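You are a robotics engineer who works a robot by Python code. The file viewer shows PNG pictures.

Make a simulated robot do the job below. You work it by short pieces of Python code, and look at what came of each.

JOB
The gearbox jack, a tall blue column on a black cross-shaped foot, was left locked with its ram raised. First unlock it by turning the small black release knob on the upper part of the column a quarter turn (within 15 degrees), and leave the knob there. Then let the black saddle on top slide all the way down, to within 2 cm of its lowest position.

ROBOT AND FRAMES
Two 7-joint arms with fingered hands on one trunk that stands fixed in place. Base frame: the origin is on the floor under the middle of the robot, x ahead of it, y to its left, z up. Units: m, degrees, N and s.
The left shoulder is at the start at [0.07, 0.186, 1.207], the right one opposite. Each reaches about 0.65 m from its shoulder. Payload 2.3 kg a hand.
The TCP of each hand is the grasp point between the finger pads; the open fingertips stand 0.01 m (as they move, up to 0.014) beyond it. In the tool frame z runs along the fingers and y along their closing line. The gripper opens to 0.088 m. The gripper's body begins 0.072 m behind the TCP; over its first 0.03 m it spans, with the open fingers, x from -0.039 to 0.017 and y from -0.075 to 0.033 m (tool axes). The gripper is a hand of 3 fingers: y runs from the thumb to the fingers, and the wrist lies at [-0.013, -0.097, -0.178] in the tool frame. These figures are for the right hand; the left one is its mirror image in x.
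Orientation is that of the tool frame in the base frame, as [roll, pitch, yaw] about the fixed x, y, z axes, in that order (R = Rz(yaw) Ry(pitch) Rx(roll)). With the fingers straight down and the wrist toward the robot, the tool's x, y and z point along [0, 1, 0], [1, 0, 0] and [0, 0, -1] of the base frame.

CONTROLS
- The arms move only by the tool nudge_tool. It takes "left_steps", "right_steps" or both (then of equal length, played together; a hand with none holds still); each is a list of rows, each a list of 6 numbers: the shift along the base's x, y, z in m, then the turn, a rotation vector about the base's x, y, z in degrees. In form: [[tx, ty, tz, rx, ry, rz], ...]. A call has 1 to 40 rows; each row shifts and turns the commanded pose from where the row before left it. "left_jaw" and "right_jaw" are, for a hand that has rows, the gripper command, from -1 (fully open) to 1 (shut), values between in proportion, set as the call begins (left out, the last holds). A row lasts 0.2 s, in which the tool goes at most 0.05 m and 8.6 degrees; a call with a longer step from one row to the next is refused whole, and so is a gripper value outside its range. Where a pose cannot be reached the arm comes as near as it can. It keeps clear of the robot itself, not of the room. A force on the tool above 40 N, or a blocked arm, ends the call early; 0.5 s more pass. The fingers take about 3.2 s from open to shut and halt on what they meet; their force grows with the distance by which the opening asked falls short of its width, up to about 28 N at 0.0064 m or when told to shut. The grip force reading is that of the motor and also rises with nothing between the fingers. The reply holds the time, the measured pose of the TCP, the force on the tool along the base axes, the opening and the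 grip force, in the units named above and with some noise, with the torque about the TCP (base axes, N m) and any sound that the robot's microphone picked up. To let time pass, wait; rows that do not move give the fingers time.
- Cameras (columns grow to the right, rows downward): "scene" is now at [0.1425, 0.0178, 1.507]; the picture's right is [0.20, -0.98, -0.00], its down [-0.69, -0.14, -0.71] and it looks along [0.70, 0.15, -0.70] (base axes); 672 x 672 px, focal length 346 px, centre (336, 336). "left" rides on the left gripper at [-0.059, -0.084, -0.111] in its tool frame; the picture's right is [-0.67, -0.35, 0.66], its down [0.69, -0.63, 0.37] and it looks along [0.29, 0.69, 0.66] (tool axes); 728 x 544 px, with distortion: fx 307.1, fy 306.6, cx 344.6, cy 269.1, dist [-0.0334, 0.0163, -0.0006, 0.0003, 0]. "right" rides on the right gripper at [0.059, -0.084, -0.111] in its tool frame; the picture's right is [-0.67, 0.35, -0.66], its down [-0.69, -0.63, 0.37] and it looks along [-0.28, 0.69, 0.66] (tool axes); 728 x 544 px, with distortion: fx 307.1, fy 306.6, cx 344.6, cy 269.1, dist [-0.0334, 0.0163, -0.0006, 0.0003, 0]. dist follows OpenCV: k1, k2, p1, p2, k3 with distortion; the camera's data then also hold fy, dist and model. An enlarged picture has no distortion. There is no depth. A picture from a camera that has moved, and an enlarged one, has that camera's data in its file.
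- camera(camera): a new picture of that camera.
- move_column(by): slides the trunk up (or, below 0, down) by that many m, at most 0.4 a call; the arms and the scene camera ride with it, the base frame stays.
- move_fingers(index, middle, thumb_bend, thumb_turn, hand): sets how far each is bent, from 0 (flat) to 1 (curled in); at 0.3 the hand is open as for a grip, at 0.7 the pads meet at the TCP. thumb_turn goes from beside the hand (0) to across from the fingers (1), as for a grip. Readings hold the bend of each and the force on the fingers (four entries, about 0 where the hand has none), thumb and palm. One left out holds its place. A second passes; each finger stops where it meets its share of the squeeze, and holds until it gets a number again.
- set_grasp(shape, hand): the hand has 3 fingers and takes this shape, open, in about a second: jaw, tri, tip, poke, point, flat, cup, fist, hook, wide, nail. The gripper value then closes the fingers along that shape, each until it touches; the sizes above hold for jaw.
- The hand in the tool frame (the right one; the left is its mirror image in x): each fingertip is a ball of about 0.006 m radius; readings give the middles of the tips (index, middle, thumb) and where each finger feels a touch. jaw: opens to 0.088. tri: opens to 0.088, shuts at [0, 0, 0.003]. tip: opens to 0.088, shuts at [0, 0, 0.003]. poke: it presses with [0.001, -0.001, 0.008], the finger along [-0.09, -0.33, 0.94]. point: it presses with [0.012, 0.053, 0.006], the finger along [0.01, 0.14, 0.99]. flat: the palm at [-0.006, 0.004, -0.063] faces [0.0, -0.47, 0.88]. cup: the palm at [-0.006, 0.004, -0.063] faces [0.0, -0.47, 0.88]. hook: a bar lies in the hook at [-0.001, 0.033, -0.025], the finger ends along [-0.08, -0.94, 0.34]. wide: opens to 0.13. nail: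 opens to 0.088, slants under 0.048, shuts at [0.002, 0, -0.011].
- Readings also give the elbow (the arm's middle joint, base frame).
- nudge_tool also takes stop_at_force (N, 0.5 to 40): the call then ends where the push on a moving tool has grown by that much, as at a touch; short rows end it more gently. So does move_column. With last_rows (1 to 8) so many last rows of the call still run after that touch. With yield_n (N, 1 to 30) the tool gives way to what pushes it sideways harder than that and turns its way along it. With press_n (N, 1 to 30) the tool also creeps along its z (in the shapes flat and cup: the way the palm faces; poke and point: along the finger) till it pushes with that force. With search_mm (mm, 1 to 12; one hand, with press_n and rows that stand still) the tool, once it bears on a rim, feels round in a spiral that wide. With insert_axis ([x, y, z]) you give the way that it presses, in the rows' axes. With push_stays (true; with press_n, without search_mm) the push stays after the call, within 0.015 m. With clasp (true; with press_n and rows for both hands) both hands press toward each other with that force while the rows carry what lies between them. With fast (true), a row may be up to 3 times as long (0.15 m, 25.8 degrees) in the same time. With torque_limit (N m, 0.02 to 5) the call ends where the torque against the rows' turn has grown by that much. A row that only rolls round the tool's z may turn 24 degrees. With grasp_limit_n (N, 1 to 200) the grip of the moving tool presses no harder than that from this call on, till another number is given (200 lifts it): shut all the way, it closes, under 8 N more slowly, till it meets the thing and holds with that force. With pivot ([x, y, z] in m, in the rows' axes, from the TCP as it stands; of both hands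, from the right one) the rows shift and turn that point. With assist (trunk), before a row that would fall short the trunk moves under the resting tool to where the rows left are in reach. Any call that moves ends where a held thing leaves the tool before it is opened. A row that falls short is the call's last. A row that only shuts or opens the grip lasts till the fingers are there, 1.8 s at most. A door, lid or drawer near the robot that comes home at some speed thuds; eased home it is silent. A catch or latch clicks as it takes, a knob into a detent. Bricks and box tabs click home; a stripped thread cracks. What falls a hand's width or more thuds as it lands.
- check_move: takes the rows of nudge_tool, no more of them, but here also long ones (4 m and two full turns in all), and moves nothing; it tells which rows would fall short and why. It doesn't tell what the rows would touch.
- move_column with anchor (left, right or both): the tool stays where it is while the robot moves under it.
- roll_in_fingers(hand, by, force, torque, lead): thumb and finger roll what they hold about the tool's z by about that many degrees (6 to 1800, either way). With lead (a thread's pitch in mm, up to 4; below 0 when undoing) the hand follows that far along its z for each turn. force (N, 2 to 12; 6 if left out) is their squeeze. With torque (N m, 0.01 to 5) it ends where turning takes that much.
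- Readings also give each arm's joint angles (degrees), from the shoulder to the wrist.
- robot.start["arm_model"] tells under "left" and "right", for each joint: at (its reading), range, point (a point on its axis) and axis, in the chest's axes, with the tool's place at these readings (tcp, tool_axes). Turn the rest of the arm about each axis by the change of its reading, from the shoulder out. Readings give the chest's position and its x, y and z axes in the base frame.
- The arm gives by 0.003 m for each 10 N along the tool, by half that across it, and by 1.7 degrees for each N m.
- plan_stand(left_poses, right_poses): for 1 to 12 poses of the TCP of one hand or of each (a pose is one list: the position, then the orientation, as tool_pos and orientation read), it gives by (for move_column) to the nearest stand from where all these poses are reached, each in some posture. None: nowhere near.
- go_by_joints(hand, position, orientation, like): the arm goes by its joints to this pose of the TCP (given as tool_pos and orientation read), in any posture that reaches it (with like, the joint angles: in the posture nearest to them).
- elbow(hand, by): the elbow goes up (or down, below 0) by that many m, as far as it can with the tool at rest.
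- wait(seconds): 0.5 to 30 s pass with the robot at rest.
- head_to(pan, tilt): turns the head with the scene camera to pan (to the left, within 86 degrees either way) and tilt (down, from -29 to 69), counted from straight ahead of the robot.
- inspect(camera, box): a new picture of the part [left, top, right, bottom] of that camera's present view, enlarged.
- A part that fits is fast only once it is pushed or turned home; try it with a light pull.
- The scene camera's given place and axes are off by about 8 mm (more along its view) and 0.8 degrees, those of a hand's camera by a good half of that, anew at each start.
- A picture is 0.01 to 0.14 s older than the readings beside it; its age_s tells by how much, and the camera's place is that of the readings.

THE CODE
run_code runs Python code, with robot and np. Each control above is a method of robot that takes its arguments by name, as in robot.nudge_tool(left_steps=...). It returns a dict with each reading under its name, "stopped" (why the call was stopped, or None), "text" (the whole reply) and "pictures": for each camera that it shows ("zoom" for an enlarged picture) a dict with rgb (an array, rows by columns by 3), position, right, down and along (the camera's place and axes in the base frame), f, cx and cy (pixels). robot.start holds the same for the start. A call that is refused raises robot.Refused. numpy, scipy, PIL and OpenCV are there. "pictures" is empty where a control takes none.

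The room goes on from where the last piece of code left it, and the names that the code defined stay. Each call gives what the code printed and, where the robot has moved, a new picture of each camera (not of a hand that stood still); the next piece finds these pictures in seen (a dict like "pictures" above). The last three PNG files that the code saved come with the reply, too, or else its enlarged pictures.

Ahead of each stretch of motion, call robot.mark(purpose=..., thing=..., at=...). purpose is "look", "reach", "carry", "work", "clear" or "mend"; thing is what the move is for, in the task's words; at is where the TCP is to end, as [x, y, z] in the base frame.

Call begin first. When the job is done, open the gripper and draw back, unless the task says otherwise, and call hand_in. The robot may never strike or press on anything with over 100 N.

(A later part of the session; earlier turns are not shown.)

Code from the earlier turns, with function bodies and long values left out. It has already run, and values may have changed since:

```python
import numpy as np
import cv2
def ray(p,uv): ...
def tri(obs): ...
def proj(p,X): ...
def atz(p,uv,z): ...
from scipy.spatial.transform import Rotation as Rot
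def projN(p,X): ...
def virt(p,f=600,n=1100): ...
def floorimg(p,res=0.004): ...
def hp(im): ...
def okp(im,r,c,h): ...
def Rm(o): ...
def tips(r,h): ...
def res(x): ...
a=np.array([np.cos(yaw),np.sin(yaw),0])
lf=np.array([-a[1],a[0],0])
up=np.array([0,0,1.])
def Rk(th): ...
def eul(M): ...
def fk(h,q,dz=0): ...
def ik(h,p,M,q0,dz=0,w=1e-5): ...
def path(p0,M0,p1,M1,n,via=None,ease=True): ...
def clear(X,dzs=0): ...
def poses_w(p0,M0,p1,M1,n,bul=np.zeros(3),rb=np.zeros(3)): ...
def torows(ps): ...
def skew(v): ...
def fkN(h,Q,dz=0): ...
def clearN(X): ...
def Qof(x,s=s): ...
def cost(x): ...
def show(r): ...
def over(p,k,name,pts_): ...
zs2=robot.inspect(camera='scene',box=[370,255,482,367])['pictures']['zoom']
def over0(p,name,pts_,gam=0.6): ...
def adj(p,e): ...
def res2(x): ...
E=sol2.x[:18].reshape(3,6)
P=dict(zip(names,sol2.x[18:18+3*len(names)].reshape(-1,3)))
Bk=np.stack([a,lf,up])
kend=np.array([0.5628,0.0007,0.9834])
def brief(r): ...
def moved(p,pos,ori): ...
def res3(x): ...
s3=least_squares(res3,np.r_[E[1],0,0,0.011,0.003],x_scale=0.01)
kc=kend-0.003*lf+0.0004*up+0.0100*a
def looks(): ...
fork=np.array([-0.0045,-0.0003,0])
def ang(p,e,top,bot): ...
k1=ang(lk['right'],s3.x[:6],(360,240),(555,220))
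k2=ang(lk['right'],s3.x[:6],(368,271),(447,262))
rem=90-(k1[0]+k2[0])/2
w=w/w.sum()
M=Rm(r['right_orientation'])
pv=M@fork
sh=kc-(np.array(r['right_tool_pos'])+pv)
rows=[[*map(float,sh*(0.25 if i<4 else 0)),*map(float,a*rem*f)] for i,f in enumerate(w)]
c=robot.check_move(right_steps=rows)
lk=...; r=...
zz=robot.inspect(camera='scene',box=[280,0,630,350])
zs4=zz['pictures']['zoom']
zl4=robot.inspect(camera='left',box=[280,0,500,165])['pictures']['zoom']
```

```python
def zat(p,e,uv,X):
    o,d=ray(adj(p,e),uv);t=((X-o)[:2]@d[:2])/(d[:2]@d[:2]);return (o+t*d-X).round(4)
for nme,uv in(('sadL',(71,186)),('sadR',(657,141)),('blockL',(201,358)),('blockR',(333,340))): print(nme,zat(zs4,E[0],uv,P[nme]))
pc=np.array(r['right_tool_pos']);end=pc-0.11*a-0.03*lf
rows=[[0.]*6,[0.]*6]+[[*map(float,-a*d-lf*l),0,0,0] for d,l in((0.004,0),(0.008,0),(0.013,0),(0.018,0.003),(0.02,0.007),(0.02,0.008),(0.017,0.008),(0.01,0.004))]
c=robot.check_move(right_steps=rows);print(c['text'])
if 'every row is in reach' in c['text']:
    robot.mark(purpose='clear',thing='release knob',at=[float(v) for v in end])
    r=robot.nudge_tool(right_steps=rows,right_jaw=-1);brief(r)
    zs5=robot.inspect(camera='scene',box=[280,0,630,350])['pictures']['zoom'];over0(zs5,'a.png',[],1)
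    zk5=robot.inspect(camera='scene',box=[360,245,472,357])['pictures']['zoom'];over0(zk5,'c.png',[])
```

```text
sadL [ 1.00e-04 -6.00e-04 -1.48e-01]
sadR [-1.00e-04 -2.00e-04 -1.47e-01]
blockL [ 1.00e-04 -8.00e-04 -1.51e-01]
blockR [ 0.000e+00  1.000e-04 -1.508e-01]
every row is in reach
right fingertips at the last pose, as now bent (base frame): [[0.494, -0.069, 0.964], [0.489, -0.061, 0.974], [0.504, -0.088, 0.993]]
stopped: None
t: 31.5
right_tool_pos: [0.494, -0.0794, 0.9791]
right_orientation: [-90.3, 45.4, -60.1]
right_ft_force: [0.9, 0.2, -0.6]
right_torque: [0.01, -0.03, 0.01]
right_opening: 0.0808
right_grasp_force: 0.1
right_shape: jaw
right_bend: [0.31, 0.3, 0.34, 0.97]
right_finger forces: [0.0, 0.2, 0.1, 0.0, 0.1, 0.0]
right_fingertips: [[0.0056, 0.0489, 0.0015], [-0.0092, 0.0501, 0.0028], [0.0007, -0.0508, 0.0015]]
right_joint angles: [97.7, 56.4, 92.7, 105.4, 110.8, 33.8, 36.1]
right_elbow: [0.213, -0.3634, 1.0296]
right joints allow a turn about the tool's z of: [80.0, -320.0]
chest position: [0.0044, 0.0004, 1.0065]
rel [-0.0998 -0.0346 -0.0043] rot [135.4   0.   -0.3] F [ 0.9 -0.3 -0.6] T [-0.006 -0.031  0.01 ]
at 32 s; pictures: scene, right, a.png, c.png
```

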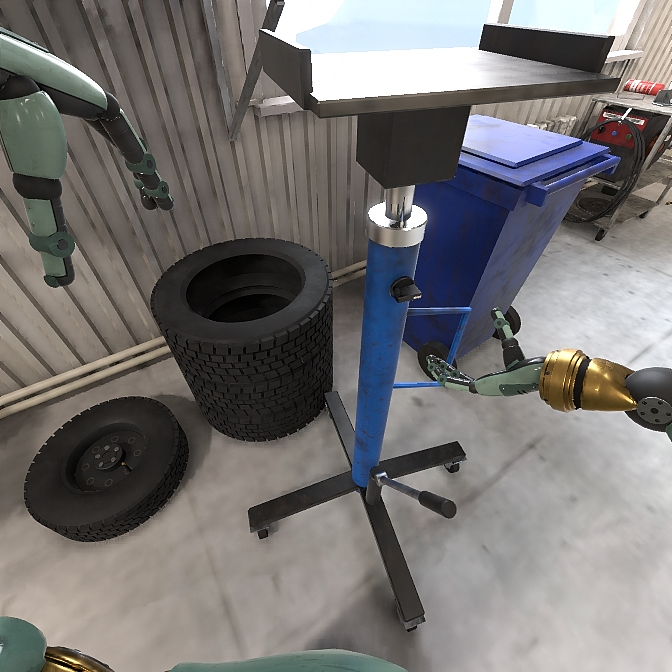

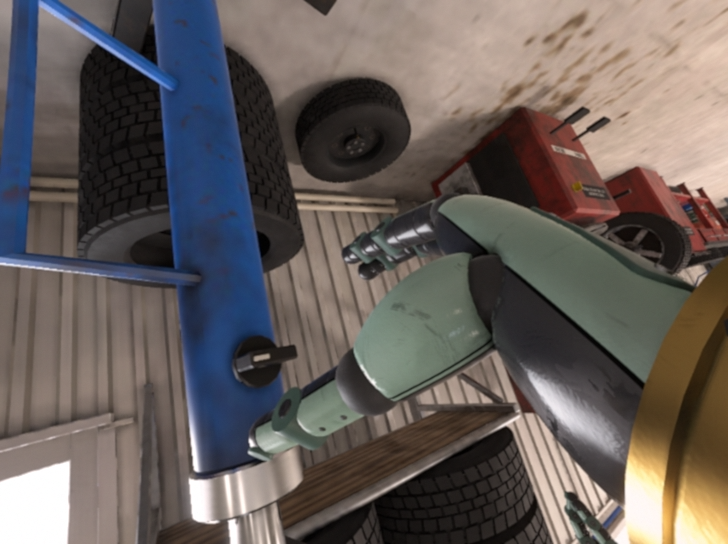

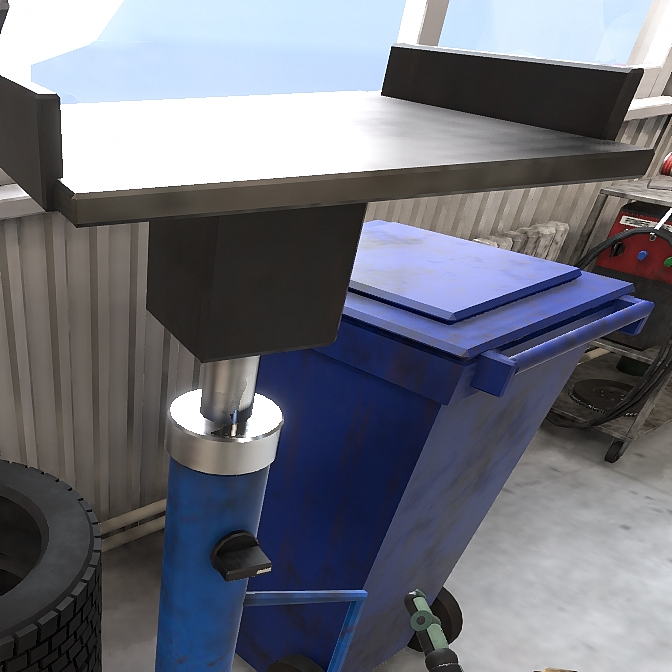

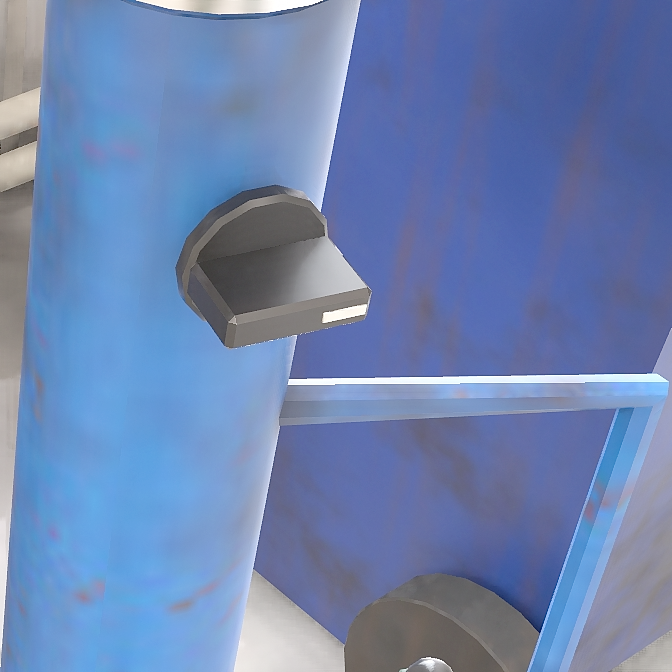

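```python
def shift(p,q,box):
    x0,y0,x1,y1=box;A=cv2.cvtColor(p['rgb'],cv2.COLOR_RGB2GRAY).astype(np.float32);B=cv2.cvtColor(q['rgb'],cv2.COLOR_RGB2GRAY).astype(np.float32)
    m=cv2.matchTemplate(B,A[y0:y1,x0:x1],cv2.TM_CCOEFF_NORMED);_,mx,_,l=cv2.minMaxLoc(m)
    u,v,w=m[l[1]-1:l[1]+2,l[0]];return l[0]-x0,round(l[1]-y0+0.5*(u-w)/(u-2*v+w),2),round(mx,3)
print('before',shift(zs4,zs5,(40,150,130,230)),shift(zs4,zs5,(160,420,290,480)))
w_=robot.wait(seconds=4);print(w_['t'],w_.get('heard'))
zs6=robot.inspect(camera='scene',box=[280,0,630,350])['pictures']['zoom'];over0(zs6,'a.png',[],1)
print('saddle',shift(zs5,zs6,(40,160,130,240)),'collar',shift(zs5,zs6,(160,420,290,480)))
print(ang(zk5,E[0],(367,314),(234,343)),ang(zs2,E[0],(258,204),(238,317)))
for nme,uv in(('sadL',(75,196)),('sadR',(654,150)),('blockL',(203,363)),('blockR',(333,344))): print(nme,zat(zs5,E[0],uv,P[nme]))
```

```text
before (4, np.float32(9.21), 0.984) (1, np.float32(0.15), 0.963)
38.4 None
saddle (0, np.float32(0.01), 0.999) collar (0, np.float32(-0.01), 0.998)
(np.float64(89.70300116119793), array([[ 0.    , -0.0194, -0.0033],
       [ 0.    ,  0.0175, -0.0034]])) (np.float64(-1.2233228068383635), array([[-0.    , -0.0002,  0.0176],
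       [-0.    , -0.0009, -0.0189]]))
sadL [ 0.0002 -0.0006 -0.1511]
sadR [-0.000e+00 -1.000e-04 -1.498e-01]
blockL [ 1.000e-04 -1.200e-03 -1.538e-01]
blockR [ 0.      0.0004 -0.153 ]
at 39 s; pictures: scene, a.png
```

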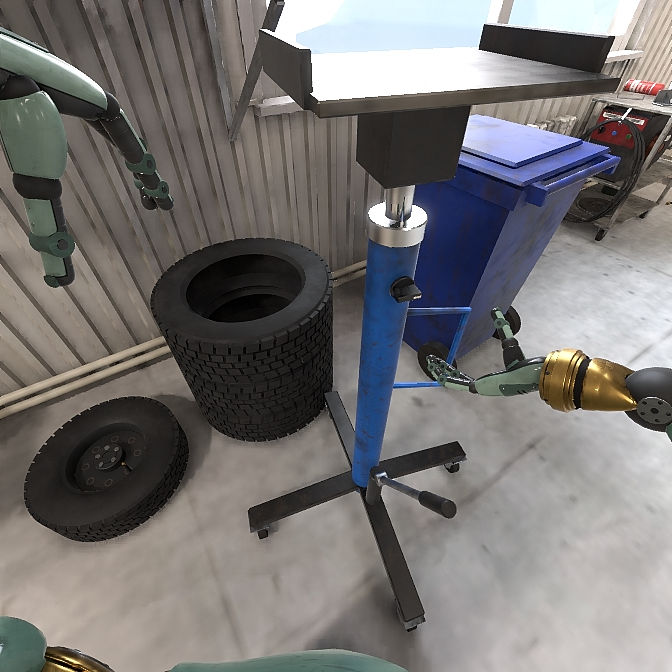

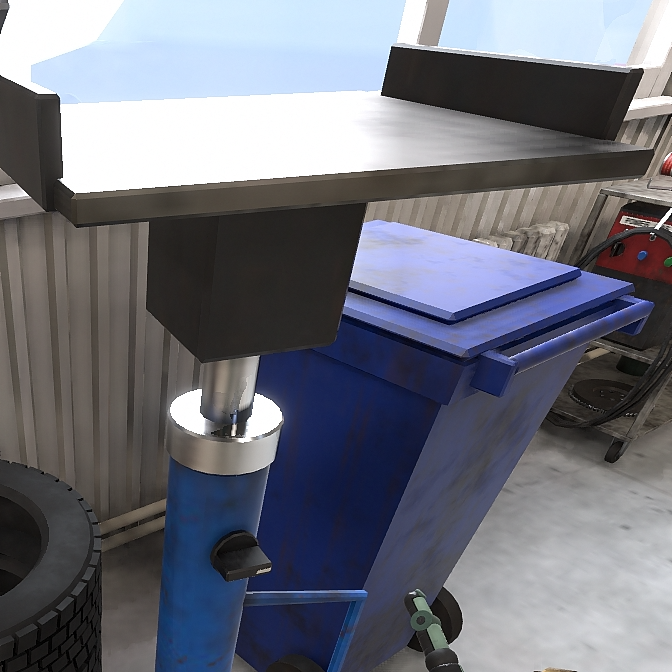

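```python
import glob
print(list(r['pictures']))
print(sorted(glob.glob('*.png'))[-40:])
zl6=robot.inspect(camera='left',box=[280,0,500,165])['pictures']['zoom'];over0(zl6,'b.png',[],1)
print('ages',zs4['age_s'],zl4['age_s'],zl4['position'],zl6['position'],zs4['position'],zs6['position'])
for nm,bx in(('plate corner',(160,25,240,115)),('block corner',(360,160,420,225)),('collar',(380,350,480,420)),('bin',(30,230,110,330)),('disc',(595,360,635,450))):print(nm,shift(zl4,zl6,bx))
for nm,bx in(('plate corner',(40,150,130,230)),('block corner',(300,310,345,355)),('collar',(160,420,290,480)),('bin',(430,300,560,400))):print('scene',nm,shift(zs4,zs6,bx))
```

```text
[]
['a.png', 'b.png', 'c.png', 'v0.png', 'v1.png', 'v2.png', 'z0.png', 'z1.png', 'z2.png']
ages 0.103 0.077 [0.2337 0.1494 1.3105] [0.2333 0.1501 1.3105] [0.1438 0.017  1.3066] [0.1424 0.0181 1.3068]
plate corner (9, np.float32(2.83), 0.994)
block corner (4, np.float32(1.72), 0.994)
collar (1, np.float32(-1.94), 0.994)
bin (1, np.float32(-0.83), 0.991)
disc (1, np.float32(-1.84), 0.99)
scene plate corner (4, np.float32(9.24), 0.983)
scene block corner (1, np.float32(1.11), 0.802)
scene collar (1, np.float32(0.13), 0.965)
scene bin (0, np.float32(0.99), 0.991)
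at 41 s; pictures: b.png
```

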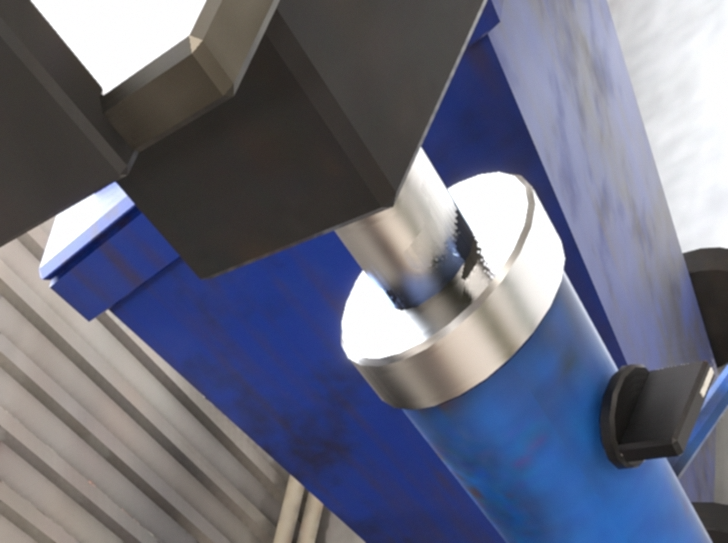

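```python
w0=w_
pl=np.array(w0['left_tool_pos']);Ml=Rm(w0['left_orientation'])
ax2=np.array([0.618,0.036,0]);ztop=1.252
ft=np.array([0.0024,0.05,0.002])
M1=Rot.from_euler('yz',[-42,0],degrees=True).as_matrix()@Ml
tgt=ax2-0.09*a+0.08*lf+up*(ztop+0.006+0.02)
p1=tgt-M1@ft;print(p1,M1[:,2])
HL=np.array([[x,0.05,z] for x in(-0.005,0.01) for z in(0.002,-0.02,-0.04)]+[[0,-0.05,z] for z in(0,-0.02,-0.04,-0.07)]+[[0,0,-0.063],[-0.07,-0.084,-0.1]])
def clr(X):
    u=(X-ax2)@a;v=(X-ax2)@lf;z=X[:,2]
    def box(hu,v0,v1,z0,z1): return np.linalg.norm(np.maximum(np.c_[abs(u)-hu,np.maximum(v0-v,v-v1),np.maximum(z0-z,z-z1)],0),axis=1)
    return np.minimum(box(0.126,-0.15,0.15,1.238,ztop),box(0.115,0.135,0.155,1.238,1.283))
lrows=path(pl,Ml,p1,M1,14,via=np.array([0.35,0.07,1.27]))
p_,M_=pl.copy(),Ml.copy()
for rw in lrows:
    p_=p_+rw[:3];M_=Rot.from_rotvec(rw[3:],degrees=True).as_matrix()@M_;c_=clr(p_+HL@M_.T);print(p_.round(3),c_[:6].min().round(3),c_[6:].min().round(3))
print(robot.check_move(left_steps=lrows+[[0,0,-0.085,0,0,0]])['text'])
```

```text
[0.46136681 0.05747019 1.24616433] [ 6.66532470e-01  2.16840434e-19 -7.45476000e-01]
[0.32  0.198 1.205] 0.108 0.149
[0.324 0.183 1.212] 0.094 0.14
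[0.33  0.167 1.22 ] 0.079 0.13
[0.338 0.149 1.228] 0.062 0.12
[0.347 0.132 1.235] 0.045 0.111
[0.357 0.116 1.241] 0.029 0.104
[0.37  0.102 1.246] 0.02 0.097
[0.383 0.089 1.25 ] 0.016 0.09
[0.397 0.079 1.252] 0.01 0.084
[0.412 0.071 1.252] 0.015 0.072
[0.427 0.065 1.251] 0.024 0.062
[0.44  0.061 1.25 ] 0.027 0.053
[0.452 0.059 1.248] 0.027 0.045
[0.461 0.057 1.246] 0.026 0.04
every row is in reach
left fingertips at the last pose, as now bent (base frame): [[0.499, 0.053, 1.192], [0.501, 0.067, 1.192], [0.425, 0.058, 1.127]]
at 43 s; pictures: scene
```

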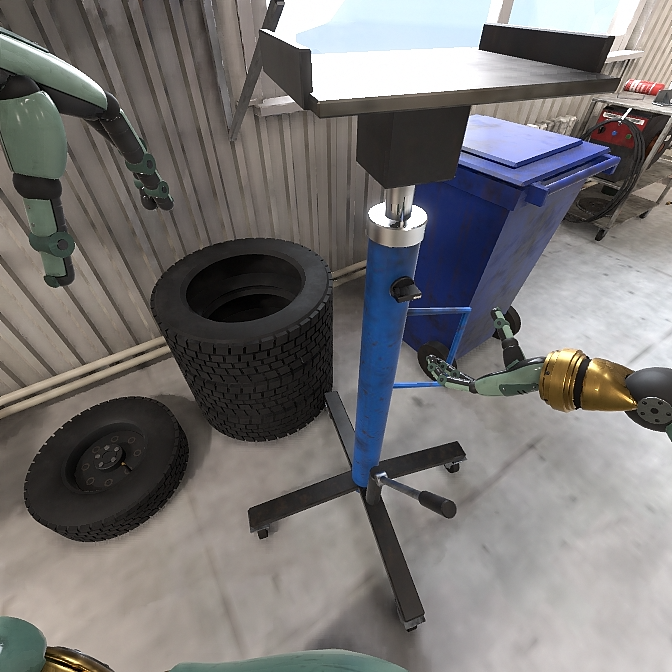

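```python
tgt=ax2-0.09*a+0.07*lf+up*(ztop+0.006+0.02);p1=tgt-M1@ft
lrows=path(pl,Ml,p1,M1,14,via=np.array([0.33,0.04,1.285]))
p_,M_=pl.copy(),Ml.copy();cm=[]
for rw in lrows:
    p_=p_+rw[:3];M_=Rot.from_rotvec(rw[3:],degrees=True).as_matrix()@M_;cm.append(clr(p_+HL@M_.T).min())
print(np.round(cm,3))
c=robot.check_move(left_steps=lrows+[[0,0,-0.085,0,0,0]]);print(c['text'])
def briefl(r):
    print('stopped:',r['stopped']);print('\n'.join(l for l in r['text'].split('\n') if not l.startswith(('right','chest axes','head','trunk'))));print(tips(r,'left').round(4))
if min(cm)>0.022 and 'every row is in reach' in c['text']:
    robot.mark(purpose='reach',thing='black saddle',at=[float(v) for v in p1-0.02*up])
    r=robot.nudge_tool(left_steps=lrows);briefl(r)
    zs7=robot.inspect(camera='scene',box=[280,0,630,350])['pictures']['zoom']
```

```text
[0.107 0.093 0.078 0.062 0.047 0.039 0.032 0.032 0.027 0.03  0.031 0.03
 0.028 0.026]
every row is in reach
left fingertips at the last pose, as now bent (base frame): [[0.504, 0.044, 1.192], [0.506, 0.058, 1.192], [0.43, 0.049, 1.127]]
stopped: None
t: 48.5
left_tool_pos: [0.4652, 0.0479, 1.2452]
left_orientation: [138.4, -0.1, 90.0]
left_ft_force: [-0.4, 0.0, 0.6]
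left_torque: [-0.04, 0.04, -0.01]
left_opening: 0.0874
left_grasp_force: 0.0
left_shape: jaw
left_bend: [0.3, 0.3, 0.3, 0.97]
left_finger forces: [0.1, 0.0, 0.0, 0.0, 0.1, 0.0]
left_fingertips: [[-0.0044, 0.0498, 0.0016], [0.0092, 0.0506, 0.0029], [-0.0008, -0.0492, 0.0006]]
left_joint angles: [154.4, 14.1, 77.3, 70.3, 81.6, 70.1, -120.8]
left_elbow: [0.1714, 0.2229, 1.2099]
left joints allow a turn about the tool's z of: [30.0, -40.0]
chest position: [0.0042, -0.0009, 1.0097]
[[0.5035 0.0434 1.2771]
 [0.505  0.057  1.2766]
 [0.4288 0.0472 1.2121]]
at 49 s; pictures: scene, left, 094_zoom.png
```

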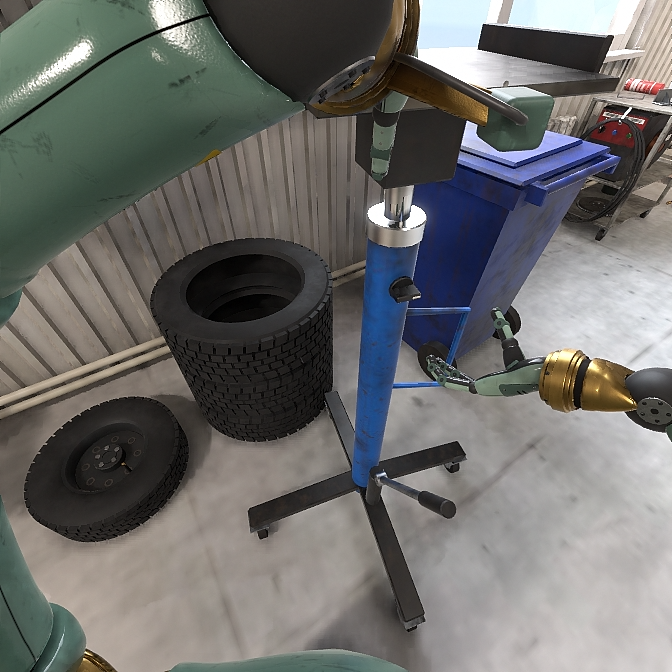

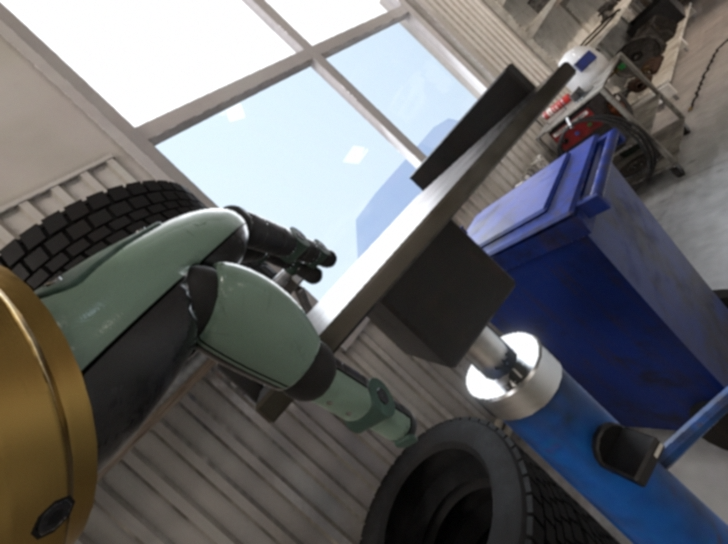

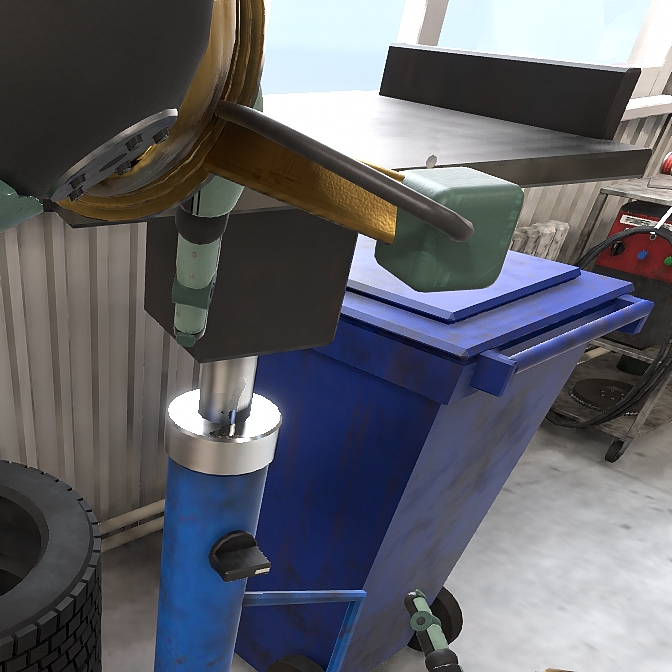

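```python
robot.mark(purpose='work',thing='black saddle',at=[float(v) for v in p1-0.025*up])
r=robot.nudge_tool(left_steps=[[0,0,-0.005,0,0,0]]*3+[[0,0,-0.003,0,0,0]]*11,stop_at_force=14);briefl(r)
zs8=robot.inspect(camera='scene',box=[280,0,630,350])['pictures']['zoom']
for nm,bx in(('lip',(580,50,660,180)),('collar',(160,420,290,480))):print(nm,shift(zs7,zs8,bx))
```

```text
stopped: stopped in row 11 (left hand): the force on the tool changed by as much as was asked; the commanded pose now lies on the row's line, as far along as the tool got
t: 52.1
left_tool_pos: [0.4668, 0.0463, 1.2223]
left_orientation: [136.3, 0.1, 89.8]
left_ft_force: [2.5, -0.3, 11.7]
left_torque: [0.05, -0.38, -0.02]
left_opening: 0.0836
left_grasp_force: 0.2
left_shape: jaw
left_bend: [0.29, 0.29, 0.28, 0.97]
left_finger forces: [5.7, 6.1, 0.0, 0.1, 0.0, 0.0]
left_fingertips: [[-0.0048, 0.0496, 0.0023], [0.0089, 0.0509, 0.0033], [-0.0008, -0.0492, 0.0006]]
left_touch: [[-0.005, 0.0473, 0.0053], [0.009, 0.0498, 0.0059], -]
left_joint angles: [154.2, 17.9, 74.9, 81.8, 76.2, 68.1, -111.2]
left_elbow: [0.1741, 0.2364, 1.2084]
left joints allow a turn about the tool's z of: [40.0, -50.0]
chest position: [0.0035, -0.0013, 1.008]
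stopped in row 11 (left hand): the force on the tool changed by as much as was asked; the commanded pose now lies on the row's line, as far along as the tool got
[[0.5042 0.0414 1.2549]
 [0.5059 0.0551 1.2551]
 [0.4316 0.0456 1.1879]]
lip (-4, np.float32(1.98), 0.971)
collar (-1, np.float32(0.05), 0.991)
at 53 s; pictures: scene, left, 097_zoom.png
```

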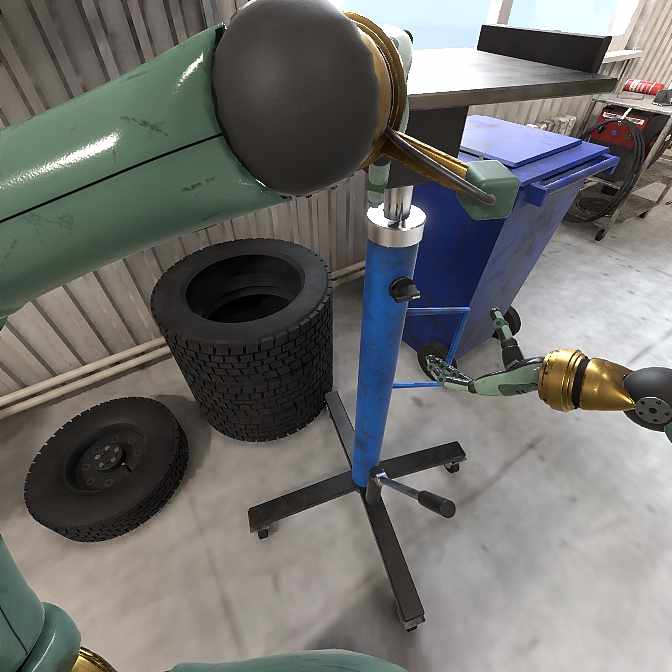

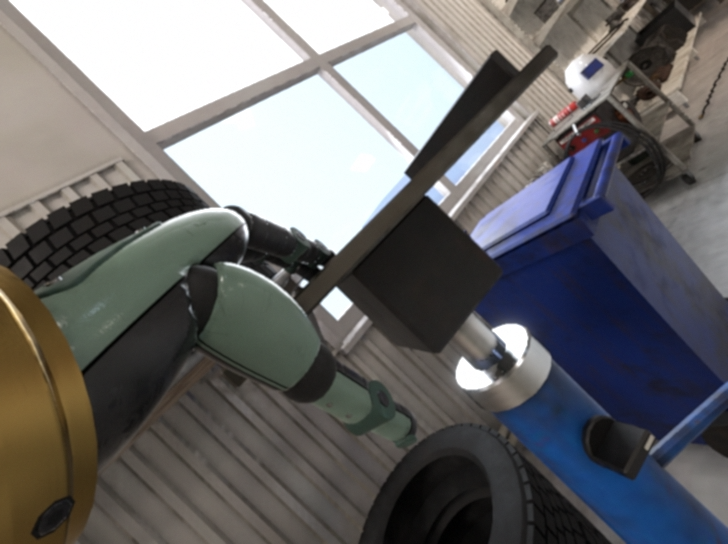

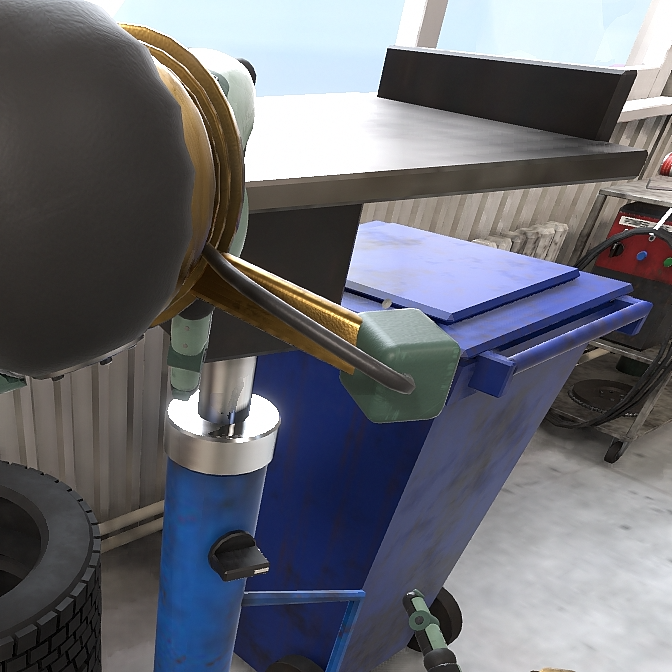

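```python
pc=np.array(r['left_tool_pos']);Mc2=Rm(r['left_orientation'])
pe=np.array([0.335,0.16,1.235]);Me=Rot.from_euler('y',-15,degrees=True).as_matrix()@Ml
t=np.linspace(0,1,14);t=(0.5*t+0.5*(3*t**2-2*t**3))[:,None]
Pp=(1-t)**3*pc+3*t*(1-t)**2*(pc+[-0.01,0,0.07])+3*t**2*(1-t)*np.array([0.34,0.04,1.27])+t**3*pe
rv=Rot.from_matrix(Me@Mc2.T).as_rotvec(degrees=True)
lrows=np.c_[np.diff(Pp,axis=0),np.diff(t,axis=0)*rv].tolist()
p_,M_=pc.copy(),Mc2.copy();cm=[]
for rw in lrows:
    p_=p_+rw[:3];M_=Rot.from_rotvec(rw[3:],degrees=True).as_matrix()@M_;cm.append(clr(p_+HL@M_.T).min())
print(np.round(cm,3));c=robot.check_move(left_steps=lrows);print(c['text'])
if min(cm[3:])>0.02 and 'every row is in reach' in c['text']:
    robot.mark(purpose='clear',thing='black saddle',at=[float(v) for v in pe])
    r=robot.nudge_tool(left_steps=lrows);briefl(r)
    zs9=robot.inspect(camera='scene',box=[280,0,630,350])['pictures']['zoom'];over0(zs9,'a.png',[],1)
    zk9=robot.inspect(camera='scene',box=[360,245,472,357])['pictures']['zoom'];over0(zk9,'c.png',[])
    for nm,bx in(('lip',(580,50,660,180)),('collar',(160,420,290,480))):print(nm,shift(zs6,zs9,bx))
    print('knob',shift(zk5,zk9,(170,180,380,355)))
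```

```text
[0.012 0.021 0.029 0.036 0.039 0.031 0.028 0.033 0.037 0.041 0.049 0.061
 0.071]
every row is in reach
left fingertips at the last pose, as now bent (base frame): [[0.383, 0.158, 1.24], [0.384, 0.172, 1.239], [0.286, 0.163, 1.219]]
stopped: None
t: 57.8
left_tool_pos: [0.3346, 0.1631, 1.2315]
left_orientation: [166.9, 0.2, 90.1]
left_ft_force: [0.1, -0.9, 0.7]
left_torque: [-0.02, 0.0, -0.03]
left_opening: 0.0822
left_grasp_force: 0.1
left_shape: jaw
left_bend: [0.33, 0.3, 0.33, 0.97]
left_finger forces: [0.1, 0.0, 0.0, 0.1, 0.0, 0.0]
left_fingertips: [[-0.0048, 0.0467, 0.0035], [0.0092, 0.0505, 0.0029], [-0.0008, -0.0492, 0.0006]]
left_joint angles: [164.2, 29.4, 85.0, 65.0, 106.1, 105.0, -143.1]
left_elbow: [0.1278, 0.2772, 1.212]
left joints allow a turn about the tool's z of: [30.0, -40.0]
chest position: [0.004, -0.0001, 1.0077]
[[0.3809 0.1584 1.2387]
 [0.3844 0.1724 1.2401]
 [0.2868 0.1622 1.2198]]
lip (0, np.float32(0.53), 0.985)
collar (0, np.float32(0.21), 0.984)
knob (-1, np.float32(0.75), 0.971)
at 59 s; pictures: scene, left, a.png, c.png
```

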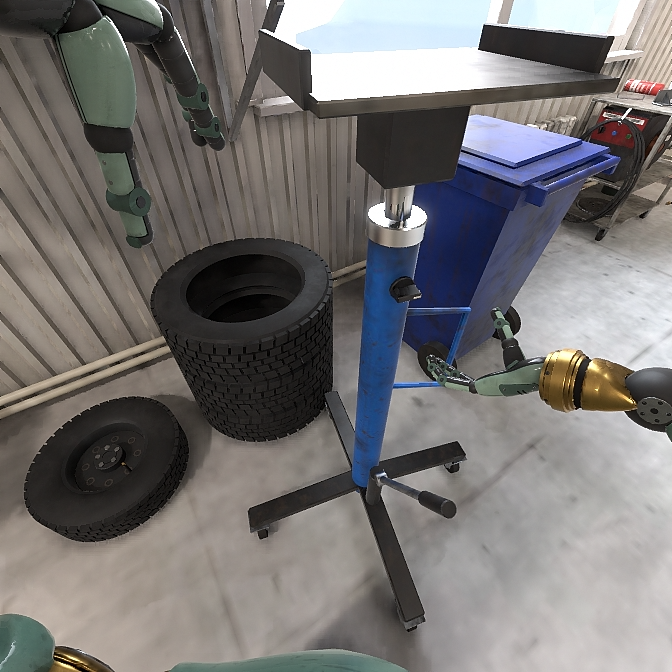

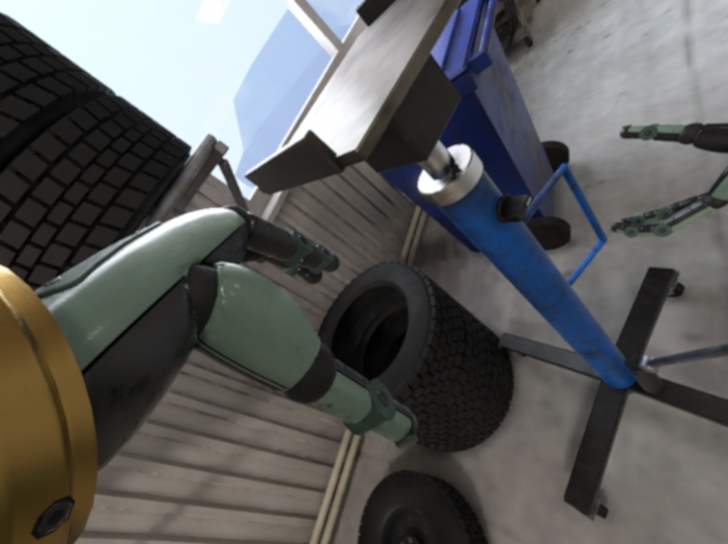

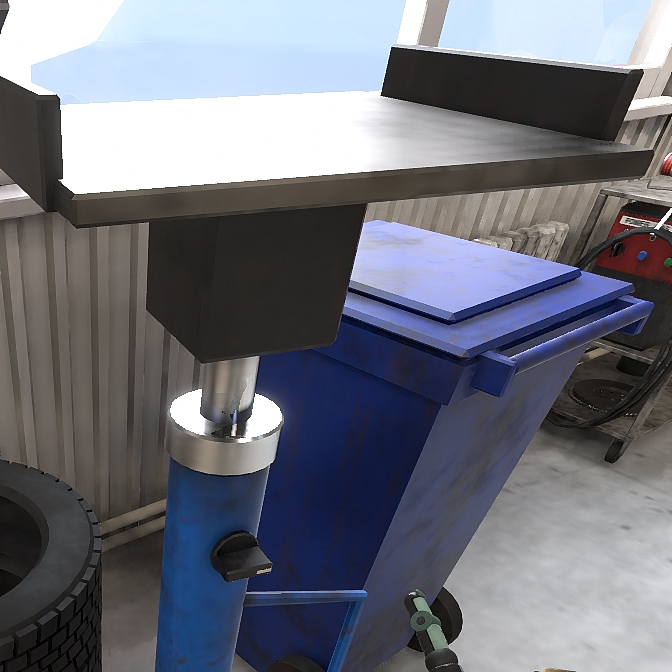

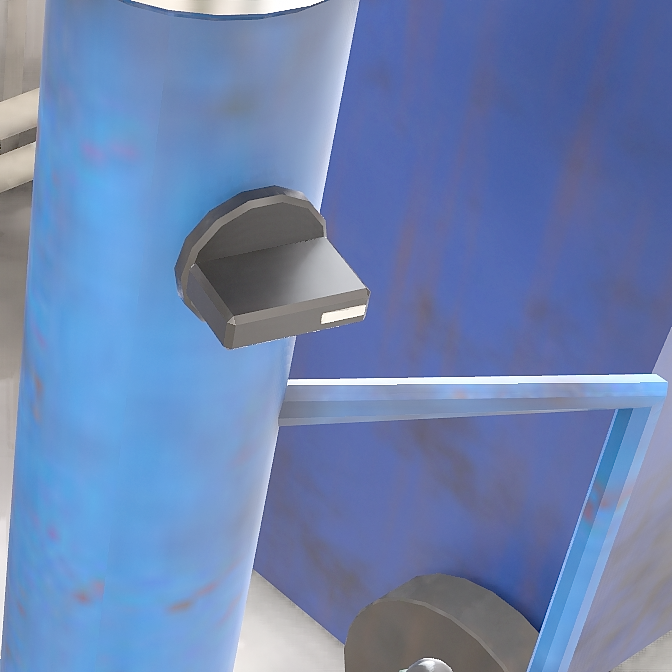

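Request:
hand_in()

```text
Handed in.
```

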